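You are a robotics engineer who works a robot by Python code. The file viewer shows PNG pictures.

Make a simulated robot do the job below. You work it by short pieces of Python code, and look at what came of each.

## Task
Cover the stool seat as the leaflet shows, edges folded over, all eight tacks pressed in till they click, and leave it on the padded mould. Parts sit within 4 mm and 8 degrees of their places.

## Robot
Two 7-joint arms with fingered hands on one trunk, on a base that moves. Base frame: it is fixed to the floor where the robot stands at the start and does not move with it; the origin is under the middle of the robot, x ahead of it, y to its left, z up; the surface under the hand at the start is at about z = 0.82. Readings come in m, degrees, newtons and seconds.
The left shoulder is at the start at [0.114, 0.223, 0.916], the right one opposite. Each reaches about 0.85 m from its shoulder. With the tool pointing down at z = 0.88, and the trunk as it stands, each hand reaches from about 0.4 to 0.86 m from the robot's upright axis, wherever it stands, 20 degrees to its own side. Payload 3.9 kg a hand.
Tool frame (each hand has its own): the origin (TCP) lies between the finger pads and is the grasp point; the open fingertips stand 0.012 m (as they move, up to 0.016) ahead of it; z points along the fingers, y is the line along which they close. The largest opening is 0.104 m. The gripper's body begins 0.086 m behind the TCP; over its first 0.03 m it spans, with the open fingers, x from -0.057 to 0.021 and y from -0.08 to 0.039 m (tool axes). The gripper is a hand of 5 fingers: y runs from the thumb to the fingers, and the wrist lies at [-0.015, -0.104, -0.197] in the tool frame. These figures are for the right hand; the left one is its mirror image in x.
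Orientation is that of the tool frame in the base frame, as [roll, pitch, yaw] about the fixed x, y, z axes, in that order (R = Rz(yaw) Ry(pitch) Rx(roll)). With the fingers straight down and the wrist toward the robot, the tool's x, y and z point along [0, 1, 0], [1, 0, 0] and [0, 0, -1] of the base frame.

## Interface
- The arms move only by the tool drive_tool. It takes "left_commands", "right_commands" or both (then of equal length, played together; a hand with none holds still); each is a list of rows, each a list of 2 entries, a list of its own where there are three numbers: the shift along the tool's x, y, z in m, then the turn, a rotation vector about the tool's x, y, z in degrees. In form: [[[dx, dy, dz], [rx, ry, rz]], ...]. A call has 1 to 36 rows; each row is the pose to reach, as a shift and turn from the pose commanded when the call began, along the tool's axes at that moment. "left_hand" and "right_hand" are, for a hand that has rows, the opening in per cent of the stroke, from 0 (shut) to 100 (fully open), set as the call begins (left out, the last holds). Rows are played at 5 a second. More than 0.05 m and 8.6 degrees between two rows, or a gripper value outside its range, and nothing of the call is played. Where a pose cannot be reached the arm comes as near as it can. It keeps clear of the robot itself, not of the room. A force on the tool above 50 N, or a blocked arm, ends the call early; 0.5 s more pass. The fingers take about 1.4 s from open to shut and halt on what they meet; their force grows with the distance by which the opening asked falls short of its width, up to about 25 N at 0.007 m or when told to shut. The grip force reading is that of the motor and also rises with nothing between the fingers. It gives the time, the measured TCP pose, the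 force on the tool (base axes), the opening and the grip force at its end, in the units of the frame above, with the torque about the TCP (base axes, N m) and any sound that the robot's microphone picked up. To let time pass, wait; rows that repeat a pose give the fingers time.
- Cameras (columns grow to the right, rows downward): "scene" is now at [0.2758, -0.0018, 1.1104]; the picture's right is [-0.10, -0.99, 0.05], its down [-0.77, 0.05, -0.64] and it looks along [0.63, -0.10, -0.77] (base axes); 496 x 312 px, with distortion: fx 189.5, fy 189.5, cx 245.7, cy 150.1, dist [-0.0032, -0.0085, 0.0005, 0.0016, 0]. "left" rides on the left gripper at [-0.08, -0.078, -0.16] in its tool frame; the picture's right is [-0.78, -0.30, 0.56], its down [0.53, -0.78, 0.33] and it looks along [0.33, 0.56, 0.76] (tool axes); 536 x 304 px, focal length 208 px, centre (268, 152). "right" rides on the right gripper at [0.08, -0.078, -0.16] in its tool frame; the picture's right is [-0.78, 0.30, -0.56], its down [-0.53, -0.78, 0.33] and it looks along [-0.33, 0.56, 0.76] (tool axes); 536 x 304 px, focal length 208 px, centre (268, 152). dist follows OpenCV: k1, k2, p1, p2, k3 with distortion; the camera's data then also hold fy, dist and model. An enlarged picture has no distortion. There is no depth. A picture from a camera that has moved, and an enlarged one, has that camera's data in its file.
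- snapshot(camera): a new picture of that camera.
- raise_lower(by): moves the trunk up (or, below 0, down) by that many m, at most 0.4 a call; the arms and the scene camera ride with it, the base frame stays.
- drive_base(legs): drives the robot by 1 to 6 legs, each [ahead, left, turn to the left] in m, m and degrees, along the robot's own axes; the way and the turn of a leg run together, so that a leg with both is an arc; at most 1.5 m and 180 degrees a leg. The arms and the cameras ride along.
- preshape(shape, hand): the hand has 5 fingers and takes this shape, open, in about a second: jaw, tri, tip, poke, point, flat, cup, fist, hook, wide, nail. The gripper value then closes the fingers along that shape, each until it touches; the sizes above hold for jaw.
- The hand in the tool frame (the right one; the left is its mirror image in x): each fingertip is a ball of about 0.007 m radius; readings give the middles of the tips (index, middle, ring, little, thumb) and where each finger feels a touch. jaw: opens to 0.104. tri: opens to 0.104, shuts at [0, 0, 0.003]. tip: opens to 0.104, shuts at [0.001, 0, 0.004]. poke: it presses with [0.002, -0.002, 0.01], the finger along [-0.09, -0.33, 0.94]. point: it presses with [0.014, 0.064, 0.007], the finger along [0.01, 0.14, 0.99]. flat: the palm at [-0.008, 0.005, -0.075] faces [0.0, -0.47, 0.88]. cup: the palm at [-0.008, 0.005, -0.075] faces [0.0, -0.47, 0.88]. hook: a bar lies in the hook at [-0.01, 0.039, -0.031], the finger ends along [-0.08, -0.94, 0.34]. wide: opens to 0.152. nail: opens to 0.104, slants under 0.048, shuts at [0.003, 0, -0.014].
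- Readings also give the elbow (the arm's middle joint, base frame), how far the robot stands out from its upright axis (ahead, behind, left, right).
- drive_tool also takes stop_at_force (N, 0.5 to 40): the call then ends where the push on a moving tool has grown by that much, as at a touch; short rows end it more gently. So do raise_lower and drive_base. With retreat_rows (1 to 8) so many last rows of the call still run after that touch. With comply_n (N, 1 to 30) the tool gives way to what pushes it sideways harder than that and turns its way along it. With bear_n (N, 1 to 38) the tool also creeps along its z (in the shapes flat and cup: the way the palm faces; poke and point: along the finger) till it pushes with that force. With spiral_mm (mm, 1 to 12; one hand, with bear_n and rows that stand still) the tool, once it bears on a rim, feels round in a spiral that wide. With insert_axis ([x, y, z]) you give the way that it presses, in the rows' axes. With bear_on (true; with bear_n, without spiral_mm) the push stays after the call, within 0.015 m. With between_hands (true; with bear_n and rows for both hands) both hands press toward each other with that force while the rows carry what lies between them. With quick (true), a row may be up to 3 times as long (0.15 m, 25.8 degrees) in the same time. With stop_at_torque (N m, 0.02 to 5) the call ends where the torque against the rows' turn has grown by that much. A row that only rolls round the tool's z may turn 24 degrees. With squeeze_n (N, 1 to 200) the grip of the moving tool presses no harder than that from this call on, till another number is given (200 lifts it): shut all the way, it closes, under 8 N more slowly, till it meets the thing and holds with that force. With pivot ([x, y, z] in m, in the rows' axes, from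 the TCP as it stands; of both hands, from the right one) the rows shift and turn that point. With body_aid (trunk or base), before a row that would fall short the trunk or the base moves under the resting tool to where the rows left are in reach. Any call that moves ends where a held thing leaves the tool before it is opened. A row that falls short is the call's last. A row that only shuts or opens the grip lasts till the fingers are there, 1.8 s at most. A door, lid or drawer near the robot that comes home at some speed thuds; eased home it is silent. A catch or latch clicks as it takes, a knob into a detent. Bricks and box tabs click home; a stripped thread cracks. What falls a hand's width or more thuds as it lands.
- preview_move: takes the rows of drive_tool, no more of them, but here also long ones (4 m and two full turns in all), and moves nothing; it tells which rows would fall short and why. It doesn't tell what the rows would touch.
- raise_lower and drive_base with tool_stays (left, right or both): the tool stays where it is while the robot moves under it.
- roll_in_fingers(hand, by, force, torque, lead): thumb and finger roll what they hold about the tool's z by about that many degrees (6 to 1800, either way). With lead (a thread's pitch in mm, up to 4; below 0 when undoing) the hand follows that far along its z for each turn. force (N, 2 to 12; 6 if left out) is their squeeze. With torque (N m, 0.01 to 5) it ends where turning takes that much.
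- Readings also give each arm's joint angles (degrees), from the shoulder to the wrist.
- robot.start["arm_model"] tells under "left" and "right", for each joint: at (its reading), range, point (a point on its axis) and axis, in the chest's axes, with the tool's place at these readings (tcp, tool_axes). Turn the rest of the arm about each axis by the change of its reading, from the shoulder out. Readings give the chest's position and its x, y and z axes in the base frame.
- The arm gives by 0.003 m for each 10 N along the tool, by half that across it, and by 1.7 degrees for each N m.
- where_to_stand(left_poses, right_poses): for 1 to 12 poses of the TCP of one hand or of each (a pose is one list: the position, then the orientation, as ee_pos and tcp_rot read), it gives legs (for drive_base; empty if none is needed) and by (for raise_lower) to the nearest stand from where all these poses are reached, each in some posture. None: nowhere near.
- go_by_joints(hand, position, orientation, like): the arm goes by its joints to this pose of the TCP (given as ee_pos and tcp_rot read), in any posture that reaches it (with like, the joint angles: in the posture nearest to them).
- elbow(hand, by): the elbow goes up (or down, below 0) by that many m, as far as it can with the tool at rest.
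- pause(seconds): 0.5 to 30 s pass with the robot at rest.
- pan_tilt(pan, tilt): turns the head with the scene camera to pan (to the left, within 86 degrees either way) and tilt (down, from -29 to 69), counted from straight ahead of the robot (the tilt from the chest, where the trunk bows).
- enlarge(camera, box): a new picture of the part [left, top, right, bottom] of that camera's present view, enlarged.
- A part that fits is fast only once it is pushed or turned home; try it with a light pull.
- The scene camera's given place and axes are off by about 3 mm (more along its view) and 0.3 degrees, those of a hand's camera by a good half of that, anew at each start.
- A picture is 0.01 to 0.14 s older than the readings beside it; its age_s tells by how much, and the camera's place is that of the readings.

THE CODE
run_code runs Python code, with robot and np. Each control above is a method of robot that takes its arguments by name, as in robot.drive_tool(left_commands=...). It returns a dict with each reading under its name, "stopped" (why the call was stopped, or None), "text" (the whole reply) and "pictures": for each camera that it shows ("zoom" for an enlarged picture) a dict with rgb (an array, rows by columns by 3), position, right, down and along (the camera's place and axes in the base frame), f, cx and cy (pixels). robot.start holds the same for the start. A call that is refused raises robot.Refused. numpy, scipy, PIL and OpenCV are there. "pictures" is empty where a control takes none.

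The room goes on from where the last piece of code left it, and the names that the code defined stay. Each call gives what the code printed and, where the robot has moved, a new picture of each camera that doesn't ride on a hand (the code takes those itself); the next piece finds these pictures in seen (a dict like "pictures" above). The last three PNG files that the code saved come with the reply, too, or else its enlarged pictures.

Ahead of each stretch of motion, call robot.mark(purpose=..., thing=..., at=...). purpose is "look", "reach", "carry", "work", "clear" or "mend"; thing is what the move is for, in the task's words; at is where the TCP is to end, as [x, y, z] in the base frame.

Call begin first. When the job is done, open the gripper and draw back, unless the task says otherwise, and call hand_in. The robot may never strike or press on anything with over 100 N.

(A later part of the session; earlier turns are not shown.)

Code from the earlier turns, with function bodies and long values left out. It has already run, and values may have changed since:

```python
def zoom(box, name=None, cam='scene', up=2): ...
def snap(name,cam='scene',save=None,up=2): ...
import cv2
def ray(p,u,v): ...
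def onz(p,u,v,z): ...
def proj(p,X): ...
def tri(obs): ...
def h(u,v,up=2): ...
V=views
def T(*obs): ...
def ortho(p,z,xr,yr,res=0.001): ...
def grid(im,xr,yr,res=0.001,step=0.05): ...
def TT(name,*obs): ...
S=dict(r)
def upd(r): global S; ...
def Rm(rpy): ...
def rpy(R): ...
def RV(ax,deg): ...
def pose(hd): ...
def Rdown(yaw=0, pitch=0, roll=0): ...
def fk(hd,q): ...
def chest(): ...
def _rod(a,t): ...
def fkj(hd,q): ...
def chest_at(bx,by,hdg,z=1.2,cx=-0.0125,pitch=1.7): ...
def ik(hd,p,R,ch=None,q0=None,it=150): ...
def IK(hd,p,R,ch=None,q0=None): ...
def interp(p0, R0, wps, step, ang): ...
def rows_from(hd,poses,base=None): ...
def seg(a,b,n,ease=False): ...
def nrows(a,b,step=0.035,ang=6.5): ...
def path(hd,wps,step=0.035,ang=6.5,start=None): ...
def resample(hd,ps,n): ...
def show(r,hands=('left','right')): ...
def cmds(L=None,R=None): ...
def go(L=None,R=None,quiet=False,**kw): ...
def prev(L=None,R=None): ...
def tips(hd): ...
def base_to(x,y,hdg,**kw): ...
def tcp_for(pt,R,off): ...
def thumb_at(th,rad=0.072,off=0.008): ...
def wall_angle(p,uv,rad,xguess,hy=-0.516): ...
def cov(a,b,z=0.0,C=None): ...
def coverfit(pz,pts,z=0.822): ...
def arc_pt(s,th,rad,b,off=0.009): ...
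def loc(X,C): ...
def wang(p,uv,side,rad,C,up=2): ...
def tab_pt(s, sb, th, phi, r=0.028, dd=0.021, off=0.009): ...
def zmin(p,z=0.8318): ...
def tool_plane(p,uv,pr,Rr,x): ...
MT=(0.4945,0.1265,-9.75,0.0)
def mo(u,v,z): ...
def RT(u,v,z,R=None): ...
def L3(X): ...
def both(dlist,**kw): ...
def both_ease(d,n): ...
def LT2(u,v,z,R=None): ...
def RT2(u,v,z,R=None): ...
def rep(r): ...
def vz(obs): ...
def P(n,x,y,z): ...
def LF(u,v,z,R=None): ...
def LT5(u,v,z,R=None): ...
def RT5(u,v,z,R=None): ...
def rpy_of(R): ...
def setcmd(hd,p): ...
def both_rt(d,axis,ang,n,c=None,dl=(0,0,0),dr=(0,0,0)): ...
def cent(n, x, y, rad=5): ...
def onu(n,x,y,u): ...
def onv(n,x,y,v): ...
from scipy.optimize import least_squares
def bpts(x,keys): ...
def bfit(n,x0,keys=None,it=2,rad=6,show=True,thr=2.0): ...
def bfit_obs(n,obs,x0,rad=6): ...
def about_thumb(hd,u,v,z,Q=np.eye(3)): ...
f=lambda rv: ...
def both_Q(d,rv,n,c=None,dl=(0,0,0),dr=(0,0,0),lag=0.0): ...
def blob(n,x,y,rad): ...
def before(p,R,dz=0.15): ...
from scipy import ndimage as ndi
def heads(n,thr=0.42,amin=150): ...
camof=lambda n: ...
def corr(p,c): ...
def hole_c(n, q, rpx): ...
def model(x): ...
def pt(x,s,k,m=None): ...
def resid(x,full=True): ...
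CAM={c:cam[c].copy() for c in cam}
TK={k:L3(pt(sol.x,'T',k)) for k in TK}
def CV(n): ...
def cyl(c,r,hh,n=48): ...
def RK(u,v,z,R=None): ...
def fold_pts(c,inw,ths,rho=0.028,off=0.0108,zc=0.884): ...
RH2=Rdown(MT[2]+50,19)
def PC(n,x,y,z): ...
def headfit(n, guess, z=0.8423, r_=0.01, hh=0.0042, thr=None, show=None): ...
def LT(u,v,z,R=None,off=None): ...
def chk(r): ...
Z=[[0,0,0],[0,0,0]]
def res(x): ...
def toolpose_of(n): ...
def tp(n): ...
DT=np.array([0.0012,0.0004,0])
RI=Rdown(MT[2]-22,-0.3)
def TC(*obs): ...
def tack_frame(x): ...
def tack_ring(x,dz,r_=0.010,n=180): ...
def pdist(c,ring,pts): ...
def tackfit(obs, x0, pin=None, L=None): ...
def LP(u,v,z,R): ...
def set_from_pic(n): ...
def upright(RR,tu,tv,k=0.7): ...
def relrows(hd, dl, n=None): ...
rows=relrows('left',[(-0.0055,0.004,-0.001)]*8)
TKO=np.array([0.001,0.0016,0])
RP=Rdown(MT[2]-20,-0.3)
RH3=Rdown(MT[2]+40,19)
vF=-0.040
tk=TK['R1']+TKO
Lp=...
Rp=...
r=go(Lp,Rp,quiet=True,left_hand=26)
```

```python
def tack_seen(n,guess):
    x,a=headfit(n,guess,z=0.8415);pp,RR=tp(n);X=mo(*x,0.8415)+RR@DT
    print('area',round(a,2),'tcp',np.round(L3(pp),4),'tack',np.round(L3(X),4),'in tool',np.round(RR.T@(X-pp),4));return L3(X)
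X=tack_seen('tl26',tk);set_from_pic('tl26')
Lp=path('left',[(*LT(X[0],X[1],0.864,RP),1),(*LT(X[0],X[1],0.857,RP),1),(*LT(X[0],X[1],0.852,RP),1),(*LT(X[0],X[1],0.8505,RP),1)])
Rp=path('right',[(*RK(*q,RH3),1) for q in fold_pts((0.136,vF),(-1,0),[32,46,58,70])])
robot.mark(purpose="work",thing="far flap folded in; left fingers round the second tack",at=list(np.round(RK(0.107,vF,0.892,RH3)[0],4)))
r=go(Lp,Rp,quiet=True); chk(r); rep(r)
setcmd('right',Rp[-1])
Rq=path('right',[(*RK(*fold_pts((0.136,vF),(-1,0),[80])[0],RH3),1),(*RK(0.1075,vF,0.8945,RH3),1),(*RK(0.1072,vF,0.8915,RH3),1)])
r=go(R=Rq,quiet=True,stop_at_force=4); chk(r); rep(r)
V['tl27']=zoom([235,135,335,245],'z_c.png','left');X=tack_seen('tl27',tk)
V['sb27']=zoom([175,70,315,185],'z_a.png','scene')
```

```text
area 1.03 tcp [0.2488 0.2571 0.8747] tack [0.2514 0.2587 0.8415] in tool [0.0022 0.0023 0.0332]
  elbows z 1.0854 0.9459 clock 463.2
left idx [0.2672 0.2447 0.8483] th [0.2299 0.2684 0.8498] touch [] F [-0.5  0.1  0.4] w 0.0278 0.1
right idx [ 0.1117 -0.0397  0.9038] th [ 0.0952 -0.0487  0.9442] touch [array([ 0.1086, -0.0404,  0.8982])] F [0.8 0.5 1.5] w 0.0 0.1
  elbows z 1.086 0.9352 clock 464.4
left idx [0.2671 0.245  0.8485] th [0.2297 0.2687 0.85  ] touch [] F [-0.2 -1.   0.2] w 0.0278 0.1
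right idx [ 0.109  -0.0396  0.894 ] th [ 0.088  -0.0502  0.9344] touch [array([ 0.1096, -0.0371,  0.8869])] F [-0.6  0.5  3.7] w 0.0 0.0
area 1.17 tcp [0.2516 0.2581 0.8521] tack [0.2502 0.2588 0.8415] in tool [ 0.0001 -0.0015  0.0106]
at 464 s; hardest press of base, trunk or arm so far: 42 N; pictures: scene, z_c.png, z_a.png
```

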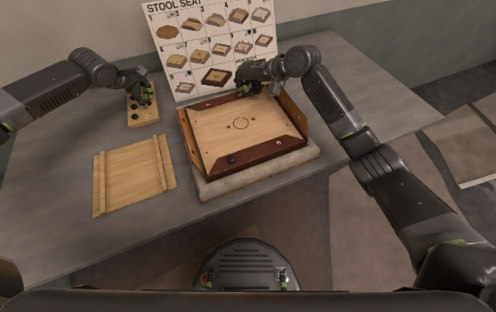

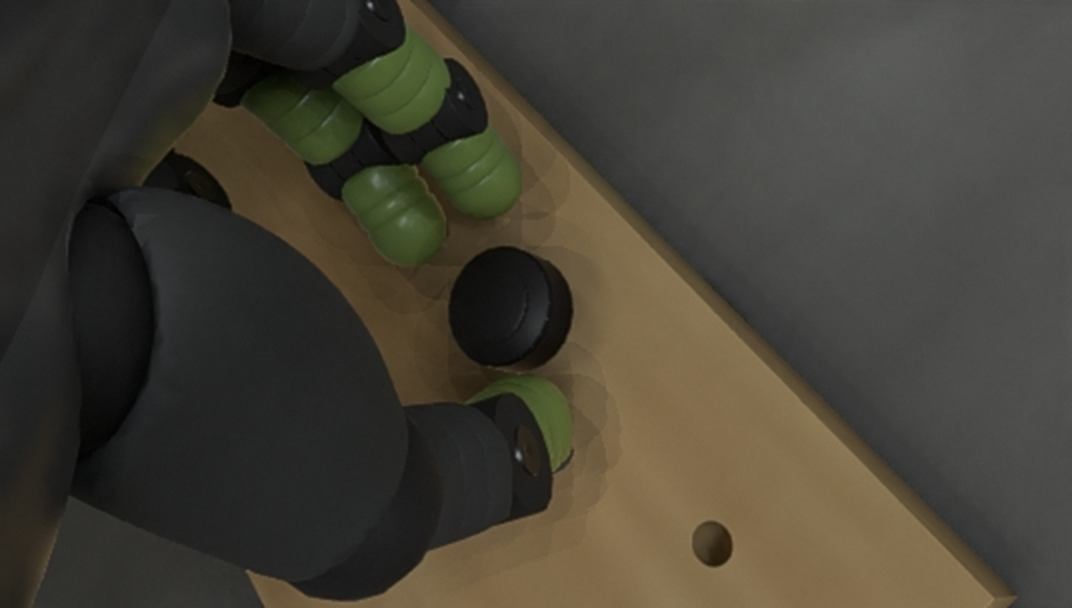

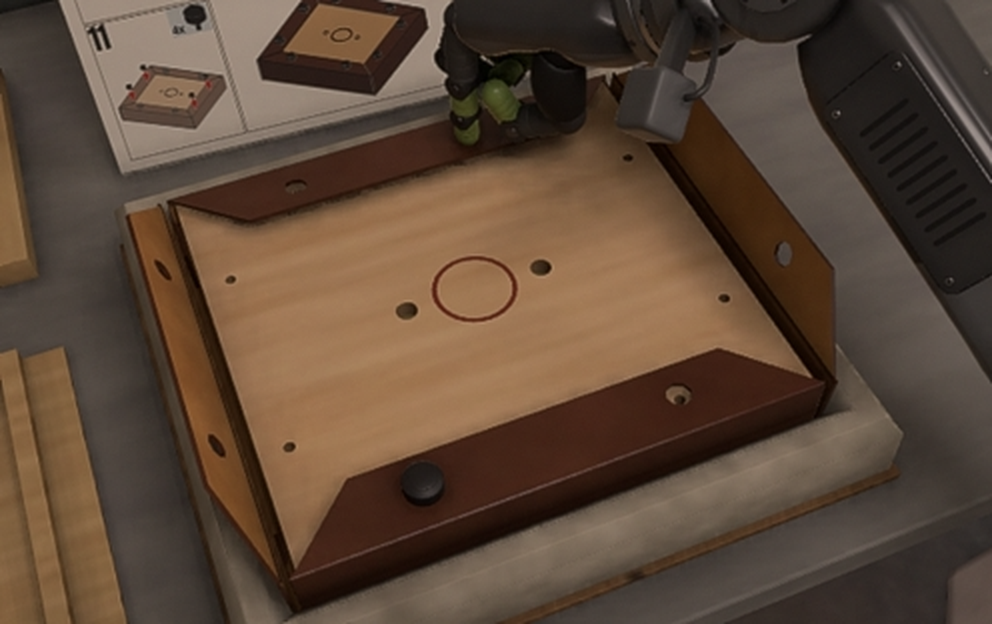

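```python
def headfit(n,guess,z=0.8415,r_=0.010,hh=0.0042):
    c=CV(n);im=ndi.gaussian_filter(V[n]['rgb'].astype(float),(0.6,0.6,0))
    q=proj(c,mo(guess[0],guess[1],z))[0]
    m=ndi.binary_fill_holes((im[...,0]-im[...,2]<19)&(im[...,1]-im[...,2]<16)&(im.max(2)<95));lab,k=ndi.label(ndi.binary_opening(m,iterations=4))
    i=lab[int(q[1]),int(q[0])];ys,xs=np.nonzero(lab==i)
    Mm=cv2.moments(cv2.convexHull(np.c_[xs,ys].astype(np.int32)));ob=np.array([Mm['m10']/Mm['m00'],Mm['m01']/Mm['m00']])
    def cen(x):
        a,b=cyl(mo(x[0],x[1],z),r_,hh);pp=proj(c,np.r_[a,b]).astype(np.float32);M2=cv2.moments(cv2.convexHull(pp));return np.array([M2['m10']/M2['m00'],M2['m01']/M2['m00']]),M2['m00']
    s=least_squares(lambda x:cen(x)[0]-ob,np.array(guess[:2],float),diff_step=1e-3);print('  blob',np.round(ob*2,1),end=' ')
    return s.x,Mm['m00']/cen(s.x)[1]
for n in ('tl11','tl12'): tack_seen(n,TK['R0'])
for n in ('tl26','tl27'): tack_seen(n,tk)
V['fl1']=zoom([205,97,235,117],'z_c.png','scene')
```

```text
blob [501.6 307.5] area 1.01 tcp [0.2    0.2587 0.8552] tack [0.2024 0.2594 0.8415] in tool [0.0014 0.0018 0.0137]
  blob [491.7 306. ] area 1.01 tcp [0.2024 0.2592 0.8503] tack [0.2034 0.2596 0.8415] in tool [0.0008 0.0007 0.0088]
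  blob [550.9 325.4] area 0.99 tcp [0.2488 0.2571 0.8747] tack [0.2514 0.2585 0.8415] in tool [0.002  0.0024 0.0332]
  blob [508.2 308.6] area 1.0 tcp [0.2516 0.2581 0.8521] tack [0.2507 0.2573 0.8415] in tool [-0.0012 -0.0004  0.0106]
at 464 s; hardest press of base, trunk or arm so far: 42 N; pictures: z_c.png
```

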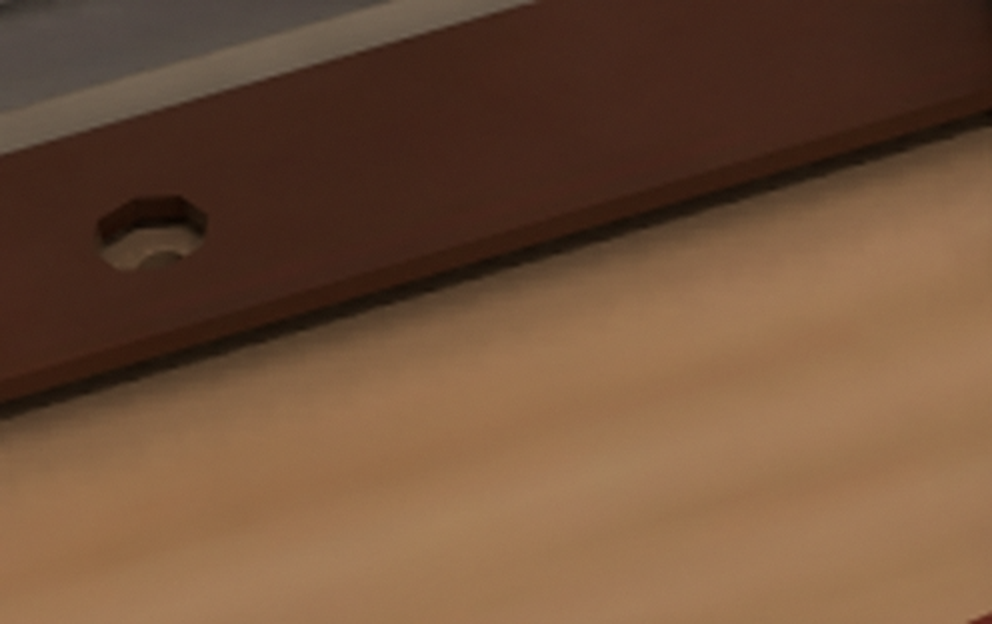

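```python
def pick(n,guess,name):
    x,a=headfit(n,guess);pp,RR=tp(n);e=RR.T@(mo(*x,0.8415)-pp)+DT-[0.0010,0.0007,0.0088]
    d=[float(e[0]),float(e[1]),float(max(e[2],0.0005))];print('shift',np.round(d,4))
    robot.mark(purpose="reach",thing=name,at=list(np.round(pp+RR@d,4)))
    r=upd(robot.drive_tool(left_commands=[[[d[0],d[1],d[2]*0.5],[0,0,0]]]+[[d,[0,0,0]]]*3,bear_n=5)); chk(r)
    print(np.round([L3(t) for t in tips('left')[[0,1,4]]],4).tolist(),S['left_force'])
    r=upd(robot.drive_tool(left_commands=[Z,Z,Z,Z],left_hand=0,squeeze_n=5,bear_n=7)); chk(r)
    print(np.round([L3(t) for t in tips('left')[[0,1,4]]],4).tolist(),S['left_force'],S['left_width'],S['left_fingertips'])
    V['tlp']=zoom([235,135,335,245],'z_b.png','left')
def lift(name,at):
    robot.mark(purpose="carry",thing=name,at=list(np.round(at,4)))
    r=upd(robot.drive_tool(left_commands=[[[-0.0005,0,-z],[0,0,0]] for z in (0.004,0.008,0.012,0.017,0.023,0.031,0.041)])); chk(r); rep(r)
    V['tlq']=zoom([235,135,335,245],'z_c.png','left')
pick('tl27',tk,'second tack')
lift('second tack',mo(0.113,0.068,0.905))
```

```text
blob [508.2 308.6] shift [-0.0022 -0.0011  0.0018]
  elbows z 1.0862 0.9352 clock 465.8
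[[0.2656, 0.2433, 0.8467], [0.2727, 0.26, 0.847], [0.2291, 0.2664, 0.8486]] [-0.2, 1.0, 7.2]
  elbows z 1.086 0.9352 clock 467.1
[[0.2582, 0.2444, 0.846], [0.2658, 0.2607, 0.8458], [0.2349, 0.2611, 0.847]] [-0.5, 0.5, 5.7] 0.0103 [[-0.0088, 0.0117, 0.0043], [0.0091, 0.0133, 0.0045], [0.0248, -0.0066, -0.0577], [0.0361, -0.0089, -0.0654], [-0.0011, -0.0159, 0.0035]]
  elbows z 1.0978 0.9352 clock 468.9
left idx [0.2584 0.2457 0.8833] th [0.2357 0.2637 0.8842] touch [array([0.2543, 0.2494, 0.8834]), array([0.2609, 0.2618, 0.8835]), array([0.2405, 0.2625, 0.8832])] F [ 0.3 -0.4  0.7] w 0.0105 5.4
right idx [ 0.103  -0.0424  0.8928] th [ 0.0881 -0.0502  0.934 ] touch [array([ 0.1059, -0.0381,  0.8867])] F [-0.2 -1.   2.4] w 0.0 0.1
at 469 s; hardest press of base, trunk or arm so far: 42 N; pictures: scene, z_b.png, z_c.png
```

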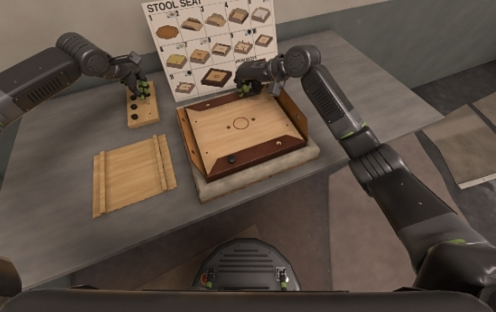

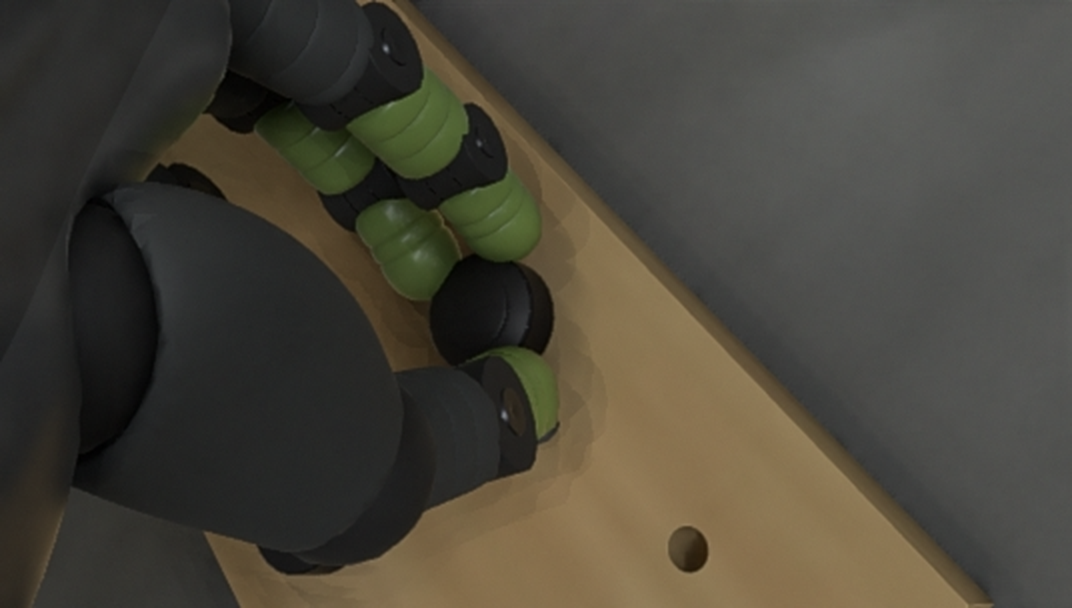

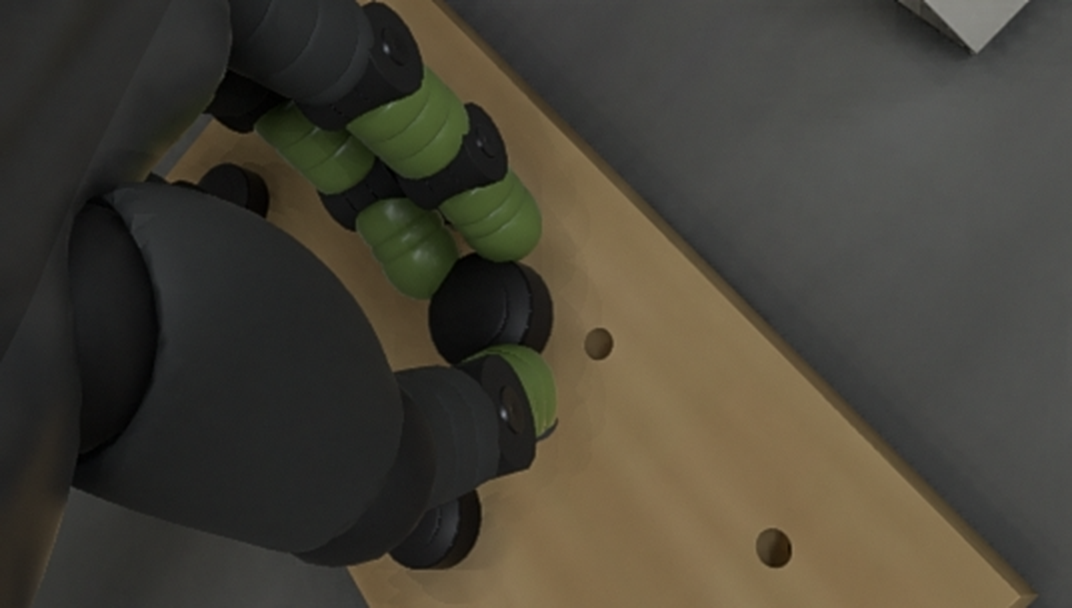

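```python
GO=(0,0,0.003);tgt=(0.1135,0.068)
Lp=path('left',[(*LT(0.245,0.256,0.915,RI),1),(*LT(0.218,0.25,0.945,RI),1),(*LT(0.165,0.228,0.963,RI),2),(*LT(0.135,0.17,0.965,RI),2),(*LT(0.120,0.11,0.962,RI),2),(*LT(0.115,0.078,0.948,RI),1),(*LT(*tgt,0.934,RI),1),(*LT(*tgt,0.926,RI),1)])
prev(L=Lp)
r=go(L=Lp,quiet=True); chk(r); rep(r)
V['tl28']=zoom([262,170,312,205],'z_c.png','left')
def zoom_at(cam,X,w,hh,name,file):
    c=robot.snapshot(camera=cam)['pictures'][cam];q=proj(corr(c,CAM[cam[0]]),X)[0];H,W=c['rgb'].shape[:2]
    x=int(np.clip(q[0]-w/2,0,W-w));y=int(np.clip(q[1]-hh/2,0,H-hh));print(cam,np.round(q));V[name]=zoom([x,y,x+w,y+hh],file,cam)
zoom_at('right',mo(*tgt,0.902),56,42,'tr28','z_a.png')
zoom_at('scene',mo(*tgt,0.902),40,28,'s28','z_b.png')
```

```text
every row is in reach
left fingertips at the last pose, as now bent (base frame): [[0.622, 0.161, 0.926], [0.634, 0.174, 0.926], [0.626, 0.199, 0.994], [0.632, 0.209, 0.999], [0.604, 0.183, 0.927]]
  elbows z 1.1159 0.9379 clock 471.5
left idx [0.122  0.0554 0.9245] th [0.0991 0.0746 0.9252] touch [array([0.119 , 0.0597, 0.9235]), array([0.1248, 0.0709, 0.9259]), array([0.1042, 0.0736, 0.9242])] F [-0.5 -0.2 -0.1] w 0.0102 3.1
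right idx [ 0.1069 -0.0414  0.8933] th [ 0.0891 -0.0493  0.9347] touch [array([ 0.1068, -0.0377,  0.8874])] F [0.9 0.1 2.6] w 0.0 0.1
right [218.  94.]
scene [207. 101.]
at 472 s; hardest press of base, trunk or arm so far: 42 N; pictures: scene, z_c.png, z_a.png, z_b.png
```

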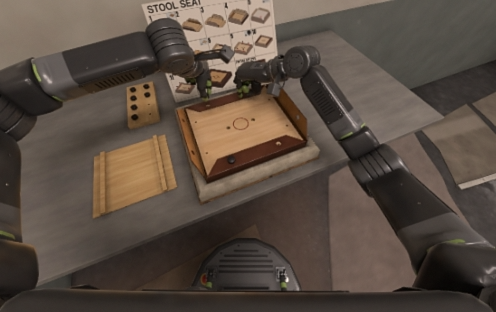

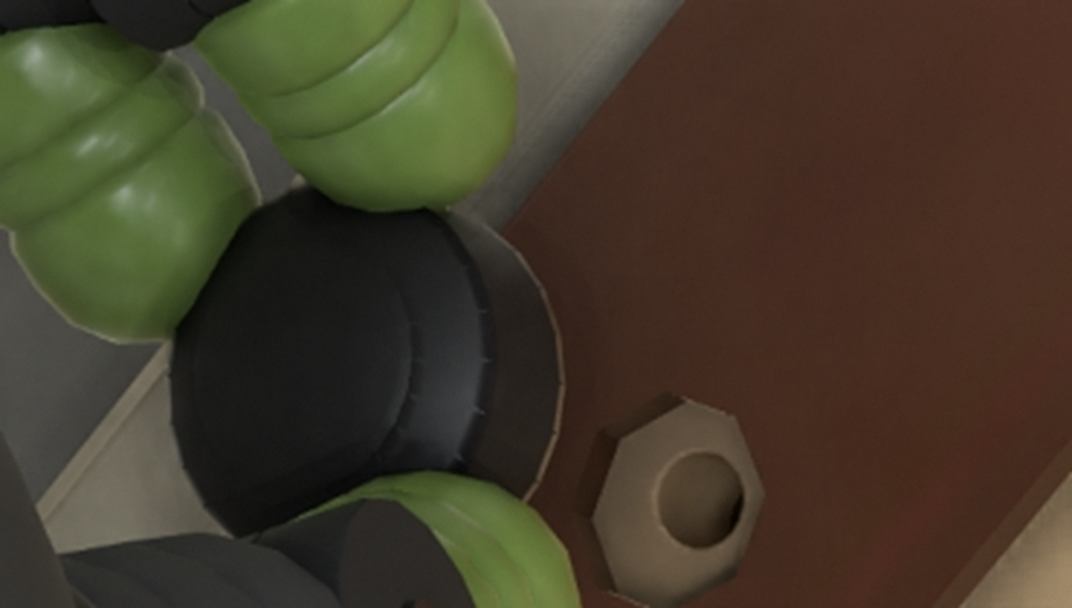

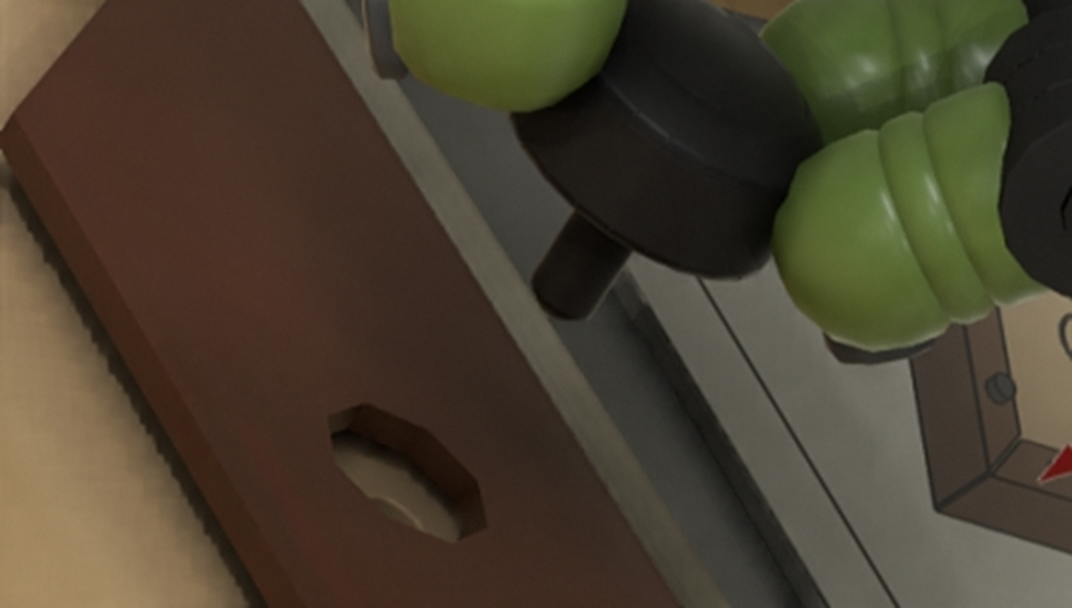

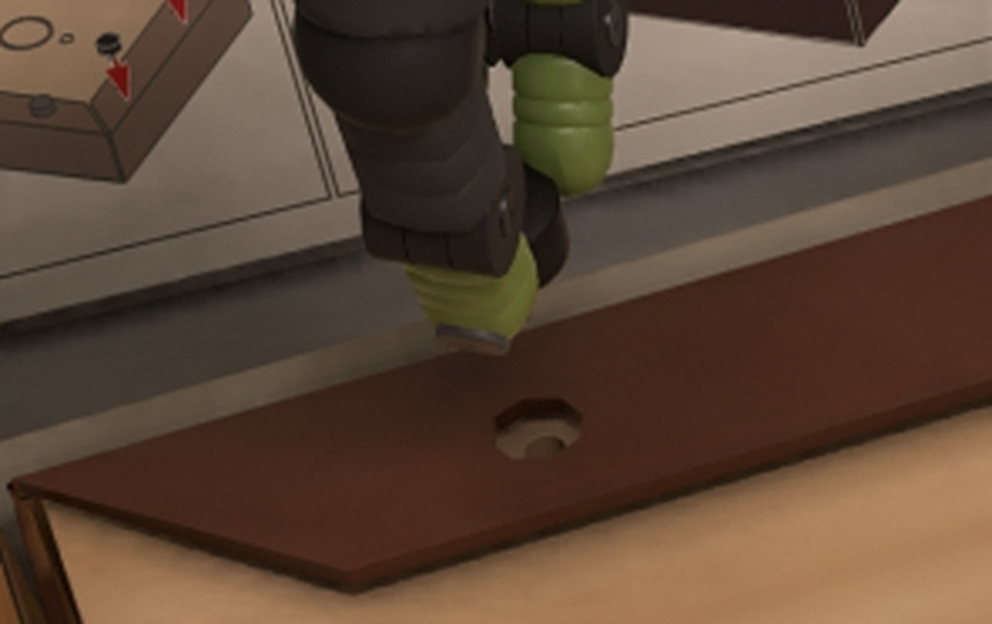

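```python
obs=[('tl28','top',[(169,385),(175,440),(200,500),(228,535),(175,335),(245,215),(295,186),(445,218),(478,270),(495,330),(490,395),(468,460)]),
('tl28','bot',[(490,228),(535,275),(560,340),(564,395),(548,465)]),
('tr28','bot',[(513,122),(530,160),(570,202),(625,245),(680,270),(730,279),(765,265)]),
('tr28','top',[(610,75),(640,112),(680,145),(730,175),(775,185),(750,35),(800,90)]),
('tr28','pin',(561,295))]
x,tip=tackfit(obs,[0.113,0.068,0.915],L=0.0123)
pp,RR=tp('tl28');print('tip in tool',np.round(RR.T@(mo(*tip)-pp),4),'head bottom in tool',np.round(RR.T@(mo(*x[:3])-pp),4))
print('board hole L',PC('tl28',701,500,0.881),'S',PC('s28',546,449,0.881))
print('flap hole',np.round(L3(TC(('tl28',675,500),('tr28',408,472))[0]),4),TC(('tl28',675,500),('tr28',408,472))[1])
print('board hole tri',np.round(L3(TC(('tl28',701,500),('tr28',388,523))[0]),4))
```

```text
head bottom [0.1126 0.0674 0.917 ] tilt [-2.2 -0.3] h,L [0.0086 0.0122] pin tip [0.1131 0.0675 0.9048] rms 0.2
tip in tool [-0.0003 -0.0008  0.0242] head bottom in tool [-0.0006 -0.0013  0.0119]
board hole L [0.1116 0.0677 0.881 ] S [0.1112 0.0676 0.881 ]
flap hole [0.1108 0.0679 0.8855] [0.0, 0.0]
board hole tri [0.1122 0.0679 0.8798]
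at 472 s; hardest press of base, trunk or arm so far: 42 N; pictures: none, as the robot has not moved
```

```python
def lower_to(n,tip,hole,tilt=(0,0),zt=0.8825,name='tack'):
    pp,RR=tp(n);off=RR.T@(mo(*tip)-pp);Rn=upright(RR,*tilt);setcmd('left',(pp,RR))
    zs=[z for z in (0.900,0.893,0.888,0.885) if z<tip[2]-0.002]+[zt]
    Lp=[(tcp_for(mo(hole[0],hole[1],z),Rn,off),Rn) for z in zs]
    robot.mark(purpose="work",thing=name,at=list(np.round(Lp[-1][0]-[0,0,0.011],4)))
    r=go(L=Lp,quiet=True,stop_at_force=4); chk(r); print('F',S['left_force'],'pin',np.round(L3(pose('left')[0]+pose('left')[1]@off),4));return off
off=lower_to('tl28',tip,(0.1118,0.0678),(-2.2,-0.3),name="second tack into the far flap's left hole")
zoom_at('right',mo(*tgt,0.892),56,42,'tr29','z_b.png')
Rl=pose('left')[1];ax=list(map(float,Rl.T@np.array([0,0,-1.0])))
r=upd(robot.drive_tool(left_commands=[Z,Z,Z],left_hand=0,squeeze_n=14,bear_n=20,spiral_mm=2.5,insert_axis=ax)); print(r['text'][-700:]); chk(r); rep(r)
V['tl30']=zoom([262,170,312,205],'z_c.png','left')
zoom_at('right',mo(*tgt,0.892),56,42,'tr30','z_a.png')
pp,RR=tp('tl30');print('pin',np.round(L3(pp+RR@off),4))
```

```text
elbows z 1.1021 0.9379 clock 473.1
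F [-0.3, 0.0, -0.7] pin [0.1106 0.0674 0.8836]
right [214. 101.]
ght_joint angles: [57.9, 14.2, -38.7, 79.4, 64.9, -63.7, -25.8]
right_elbow: [0.1818, -0.025, 0.9361]
left joints allow a turn about the tool's z of: [140.0, -130.0]
the left tool went since the first touch: [0.0009, -0.0013, -0.0064]
trunk travel left (down, up): [-0.237, 0.155]
robot x, y, heading: [0.081, 0.3792, -32.0]
stands out: [0.649, 0.399, 0.45, 0.382]
chest position: [0.0728, 0.3674, 1.1235]
chest axes: [[0.8447, -0.5279, -0.0887], [0.531, 0.8473, 0.0145], [0.0676, -0.0593, 0.9959]]
head pan, tilt: [0.0, 52.0]
hardest press of base, trunk or arm so far: 42 N
stopped in row 3 (left hand): it sank and bears again, or is held from two sides; the commanded pose is now the measured one
  >> stopped in row 3 (left hand): it sank and bears again, or is held from two sides; the commanded pose is now the measured one
  elbows z 1.099 0.9361 clock 477.3
left idx [0.1211 0.0551 0.8929] th [0.101  0.0743 0.8947] touch [array([0.1196, 0.059 , 0.8923]), array([0.1254, 0.0693, 0.8926]), array([0.1046, 0.0718, 0.8933])] F [-1.9  1.   4.3] w 0.0102 14.3
right idx [ 0.1051 -0.0413  0.8929] th [ 0.0895 -0.0489  0.9345] touch [] F [ 0.1 -0.1  1. ] w 0.0 0.0
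right [214. 101.]
pin [0.1114 0.0659 0.8725]
at 477 s; hardest press of base, trunk or arm so far: 42 N; pictures: scene, z_b.png, z_c.png, z_a.png
```

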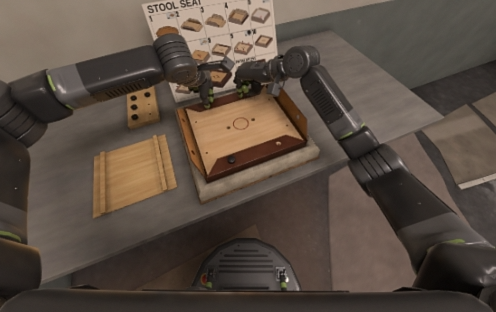

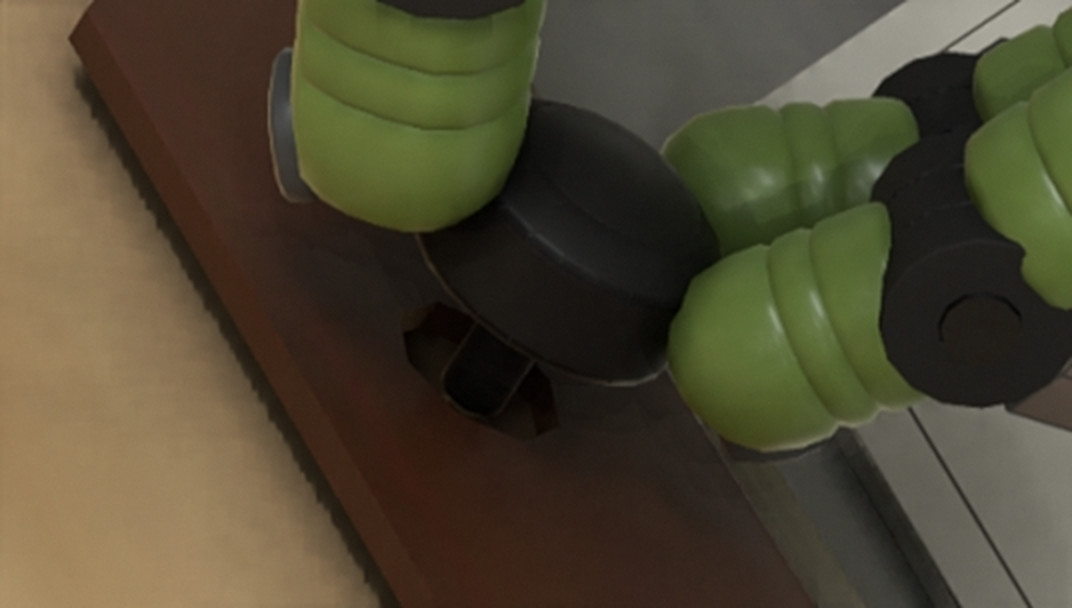

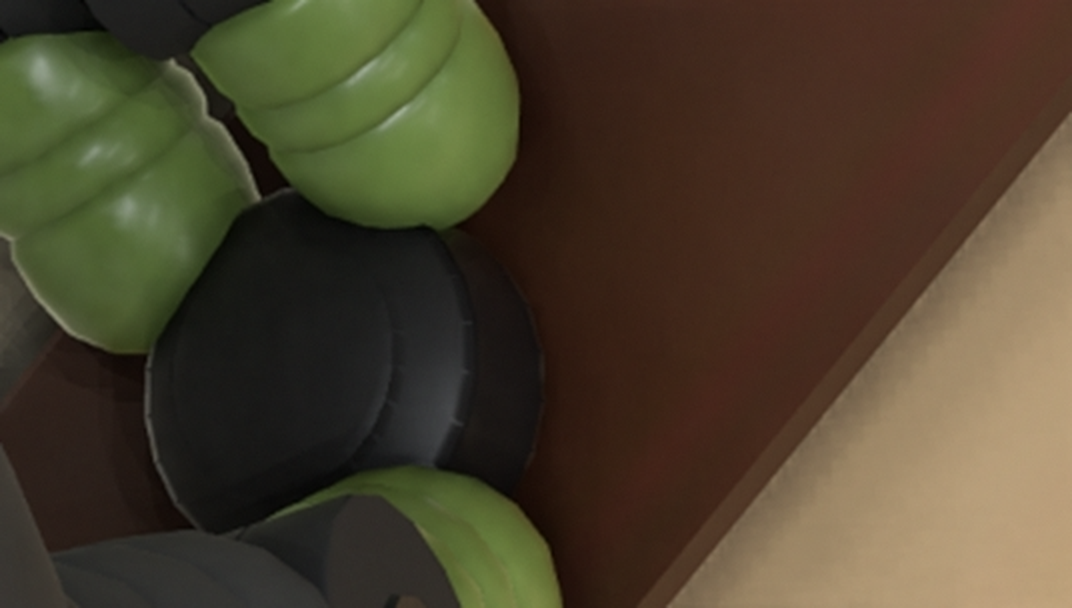

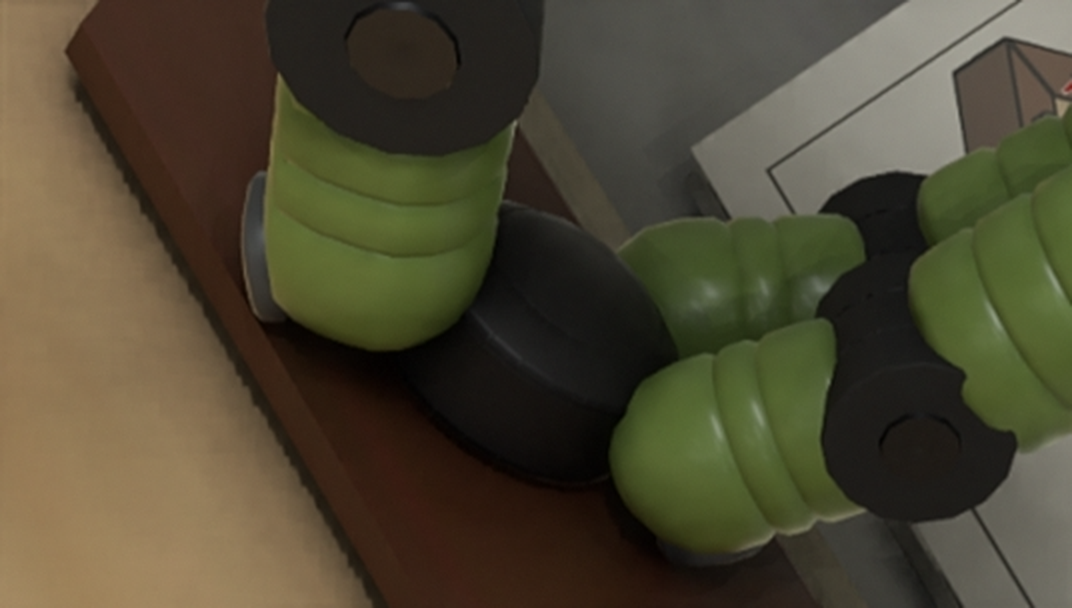

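```python
def press(name,up=0.014,F=20):
    Rl=pose('left')[1];zz=Rl.T@np.array([0,0,1.0])
    robot.mark(purpose="work",thing=name,at=list(np.round(pose('left')[0]+[0,0,0.008],4)))
    r=upd(robot.drive_tool(left_commands=[[list(map(float,zz*z)),[0,0,0]] for z in (0.0,0.003,0.009,up)],left_hand=20)); chk(r)
    print('  up',np.round([L3(t) for t in tips('left')[[0,1,4]]],4).tolist(),S['left_force'],S['left_width'])
    r=upd(robot.drive_tool(left_commands=[Z]*9,left_hand=0,squeeze_n=15,bear_n=F)); chk(r); rep(r);print(S['left_fingertips'],r.get('left_mean force'));return r
r=press("second tack pressed home")
V['tl31']=zoom([262,170,312,205],'z_c.png','left')
zoom_at('right',mo(*tgt,0.892),56,42,'tr31','z_a.png')
```

```text
elbows z 1.1028 0.9366 clock 479.9
  up [[0.1262, 0.0503, 0.905], [0.1346, 0.0667, 0.9048], [0.0977, 0.0711, 0.9081]] [0.4, 0.0, 0.0] 0.0191
  >> heard: snap
  elbows z 1.0961 0.9358 clock 482.9
left idx [0.1108 0.0562 0.9003] th [0.1085 0.067  0.8999] touch [array([0.109 , 0.0673, 0.895 ])] F [-3.4  1.9 20.3] w 0.0001 14.6
right idx [ 0.1029 -0.0414  0.8932] th [ 0.0878 -0.0489  0.9344] touch [] F [1.3 0.1 0.6] w 0.0 0.0
[[-0.0083, 0.0022, 0.0026], [0.0092, 0.0018, 0.0033], [0.0253, -0.0056, -0.0631], [0.0363, -0.0063, -0.0677], [0.0009, -0.004, 0.003]] [-2.1, 2.13, 16.03]
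right [214. 101.]
at 483 s; hardest press of base, trunk or arm so far: 42 N; pictures: scene, z_c.png, z_a.png
```

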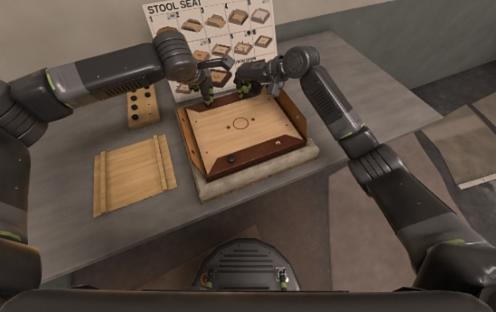

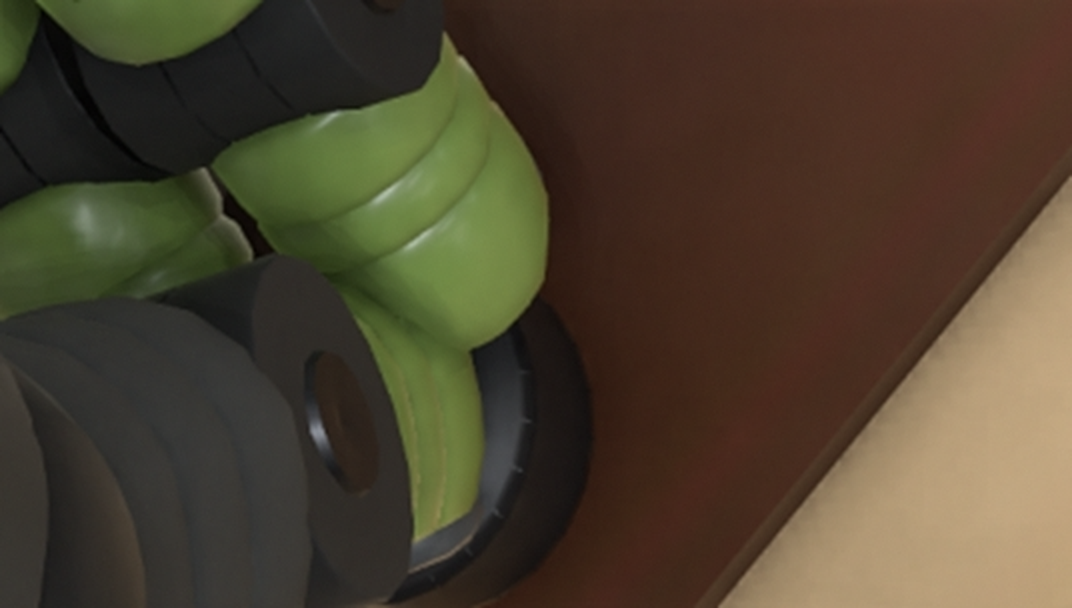

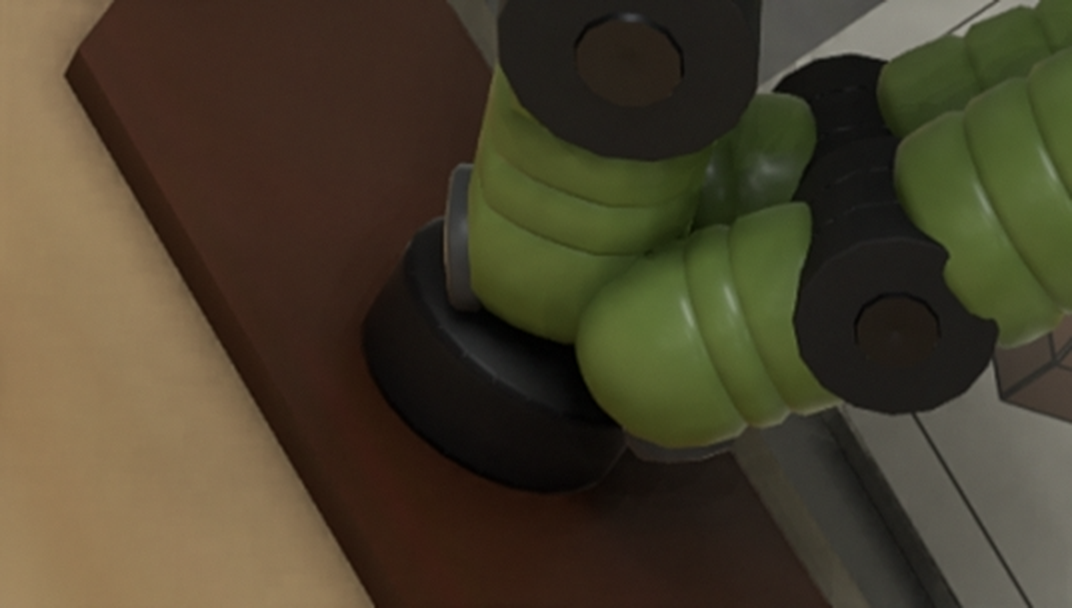

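```python
GO=(0,0.0005,0.003)
RH4=Rdown(MT[2]+55,19)
tk=TK['L0']+TKO
robot.mark(purpose="reach",thing="third tack",at=list(np.round(LT(tk[0],tk[1],0.846)[0],4)))
Lp=path('left',[(*LT(0.110,0.068,0.925,RP),1),(*LT(0.112,0.08,0.952,RP),1),(*LT(0.122,0.12,0.970,RP),2),(*LT(0.16,0.235,0.970,RP),4),(*LT(0.19,0.29,0.945,RP),2),(*LT(tk[0],tk[1],0.91,RP),1),(*LT(tk[0],tk[1],0.882,RP),1)])
Rp=path('right',[(*RK(0.104,-0.041,0.91,RH3),1),(*RK(0.10,-0.055,0.938,RH3),1),(*RK(0.09,-0.09,0.955,RH3),2),(*RK(0.05,-0.18,0.955,RH4),5),(*RK(0.035,-0.21,0.945,RH4),2),(*RK(0.035,-0.215,0.935,RH4),1)])
print(len(Lp),len(Rp));prev(Lp,Rp)
r=go(Lp,Rp,quiet=True,left_hand=26); chk(r); rep(r);print(np.round(L3(S['right_elbow']),3),np.round(L3(S['left_elbow']),3))
V['tl32']=zoom([235,135,335,245],'z_c.png','left')
V['sb32']=zoom([175,70,315,185],'z_a.png','scene')
X=tack_seen('tl32',tk)
```

```text
12 12
every row is in reach
left fingertips at the last pose, as now bent (base frame): [[0.746, 0.389, 0.873], [0.753, 0.405, 0.873], [0.755, 0.421, 0.939], [0.76, 0.431, 0.944], [0.744, 0.401, 0.873]]
right fingertips at the last pose, as now bent (base frame): [[0.491, -0.093, 0.933], [0.485, -0.114, 0.979], [0.492, -0.13, 0.985], [0.499, -0.142, 0.991], [0.476, -0.102, 0.973]]
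  elbows z 1.0956 0.9807 clock 485.8
left idx [0.2206 0.2947 0.8733] th [0.1828 0.3161 0.8743] touch [] F [ 0.   0.  -0.3] w 0.0268 0.1
right idx [ 0.0334 -0.2182  0.9341] th [ 0.0208 -0.2292  0.9753] touch [] F [ 0.1  0.  -0.7] w 0.0 0.0
[-0.316 -0.274  0.981] [-0.088  0.597  1.096]
  blob [563.6 342.9] area 0.94 tcp [0.203  0.3072 0.8768] tack [0.2024 0.3095 0.8415] in tool [ 0.0018 -0.001   0.0353]
at 486 s; hardest press of base, trunk or arm so far: 42 N; pictures: scene, z_c.png, z_a.png
```

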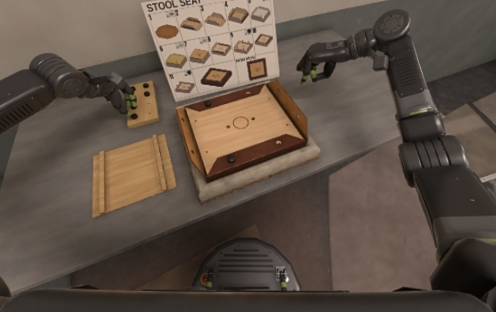

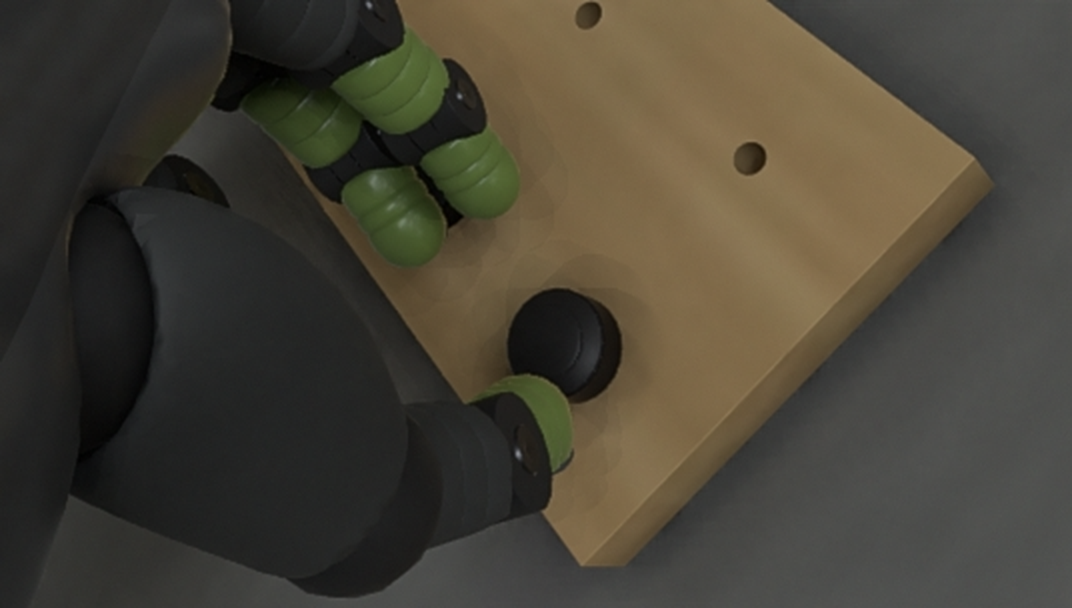

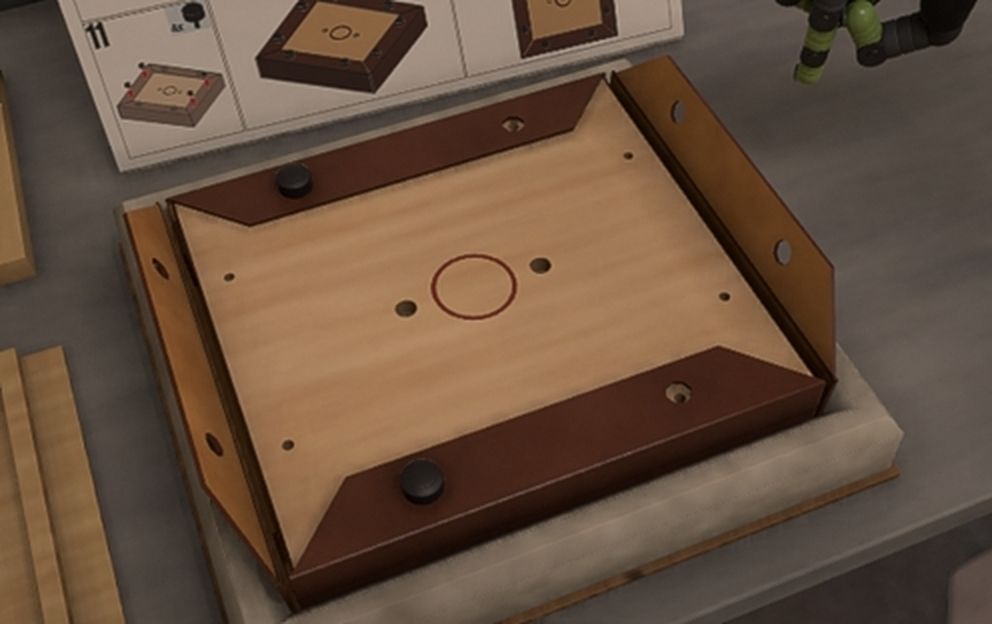

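```python
def hover(n,X,nn):
    set_from_pic(n)
    Lp=path('left',[(*LT(X[0],X[1],0.864,RP),1),(*LT(X[0],X[1],0.856,RP),1),(*LT(X[0],X[1],0.8515,RP),1)])
    r=go(L=Lp,quiet=True); chk(r)
    V[nn]=zoom([235,135,335,245],'z_a.png','left');X=tack_seen(nn,X);pp,RR=tp(nn);return RR.T@(mo(*X)-pp)
e=hover('tl32',X-[0.0003,0.0003,0],'tl33')
if np.hypot(e[0]-0.001,e[1]-0.0007)<0.0035 and e[2]>0.0085:
    pick('tl33',tk,'third tack');lift('third tack',mo(0.112,-0.072,0.905))
```

```text
elbows z 1.0896 0.9823 clock 486.9
  blob [500.5 303.9] area 1.03 tcp [0.2015 0.3098 0.8543] tack [0.2037 0.31   0.8415] in tool [0.0009 0.0021 0.0128]
  blob [500.5 303.9] shift [-0.0001  0.0014  0.004 ]
  elbows z 1.0862 0.9802 clock 487.9
[[0.219, 0.2954, 0.8456], [0.2258, 0.3115, 0.8454], [0.1822, 0.3175, 0.8464]] [-0.3, 1.0, 7.1]
  elbows z 1.0874 0.9802 clock 489.3
[[0.211, 0.2989, 0.8469], [0.2172, 0.3147, 0.847], [0.1871, 0.317, 0.8475]] [-2.2, 1.3, 6.9] 0.0118 [[-0.0075, 0.0126, 0.0039], [0.0095, 0.013, 0.0039], [0.0238, -0.0073, -0.0597], [0.0357, -0.0083, -0.0652], [0.0013, -0.0161, 0.0035]]
  elbows z 1.0974 0.9828 clock 491.1
left idx [0.2101 0.2979 0.8837] th [0.1869 0.3172 0.8837] touch [array([0.2082, 0.3033, 0.8841]), array([0.2114, 0.3137, 0.8831]), array([0.1927, 0.315 , 0.8829])] F [ 1.2 -0.1  0.6] w 0.0114 5.5
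right idx [ 0.0345 -0.2178  0.9342] th [ 0.0219 -0.2288  0.9754] touch [] F [-0.1  0.7  0.9] w 0.0 0.1
at 491 s; hardest press of base, trunk or arm so far: 42 N; pictures: scene, z_a.png, z_b.png, z_c.png
```

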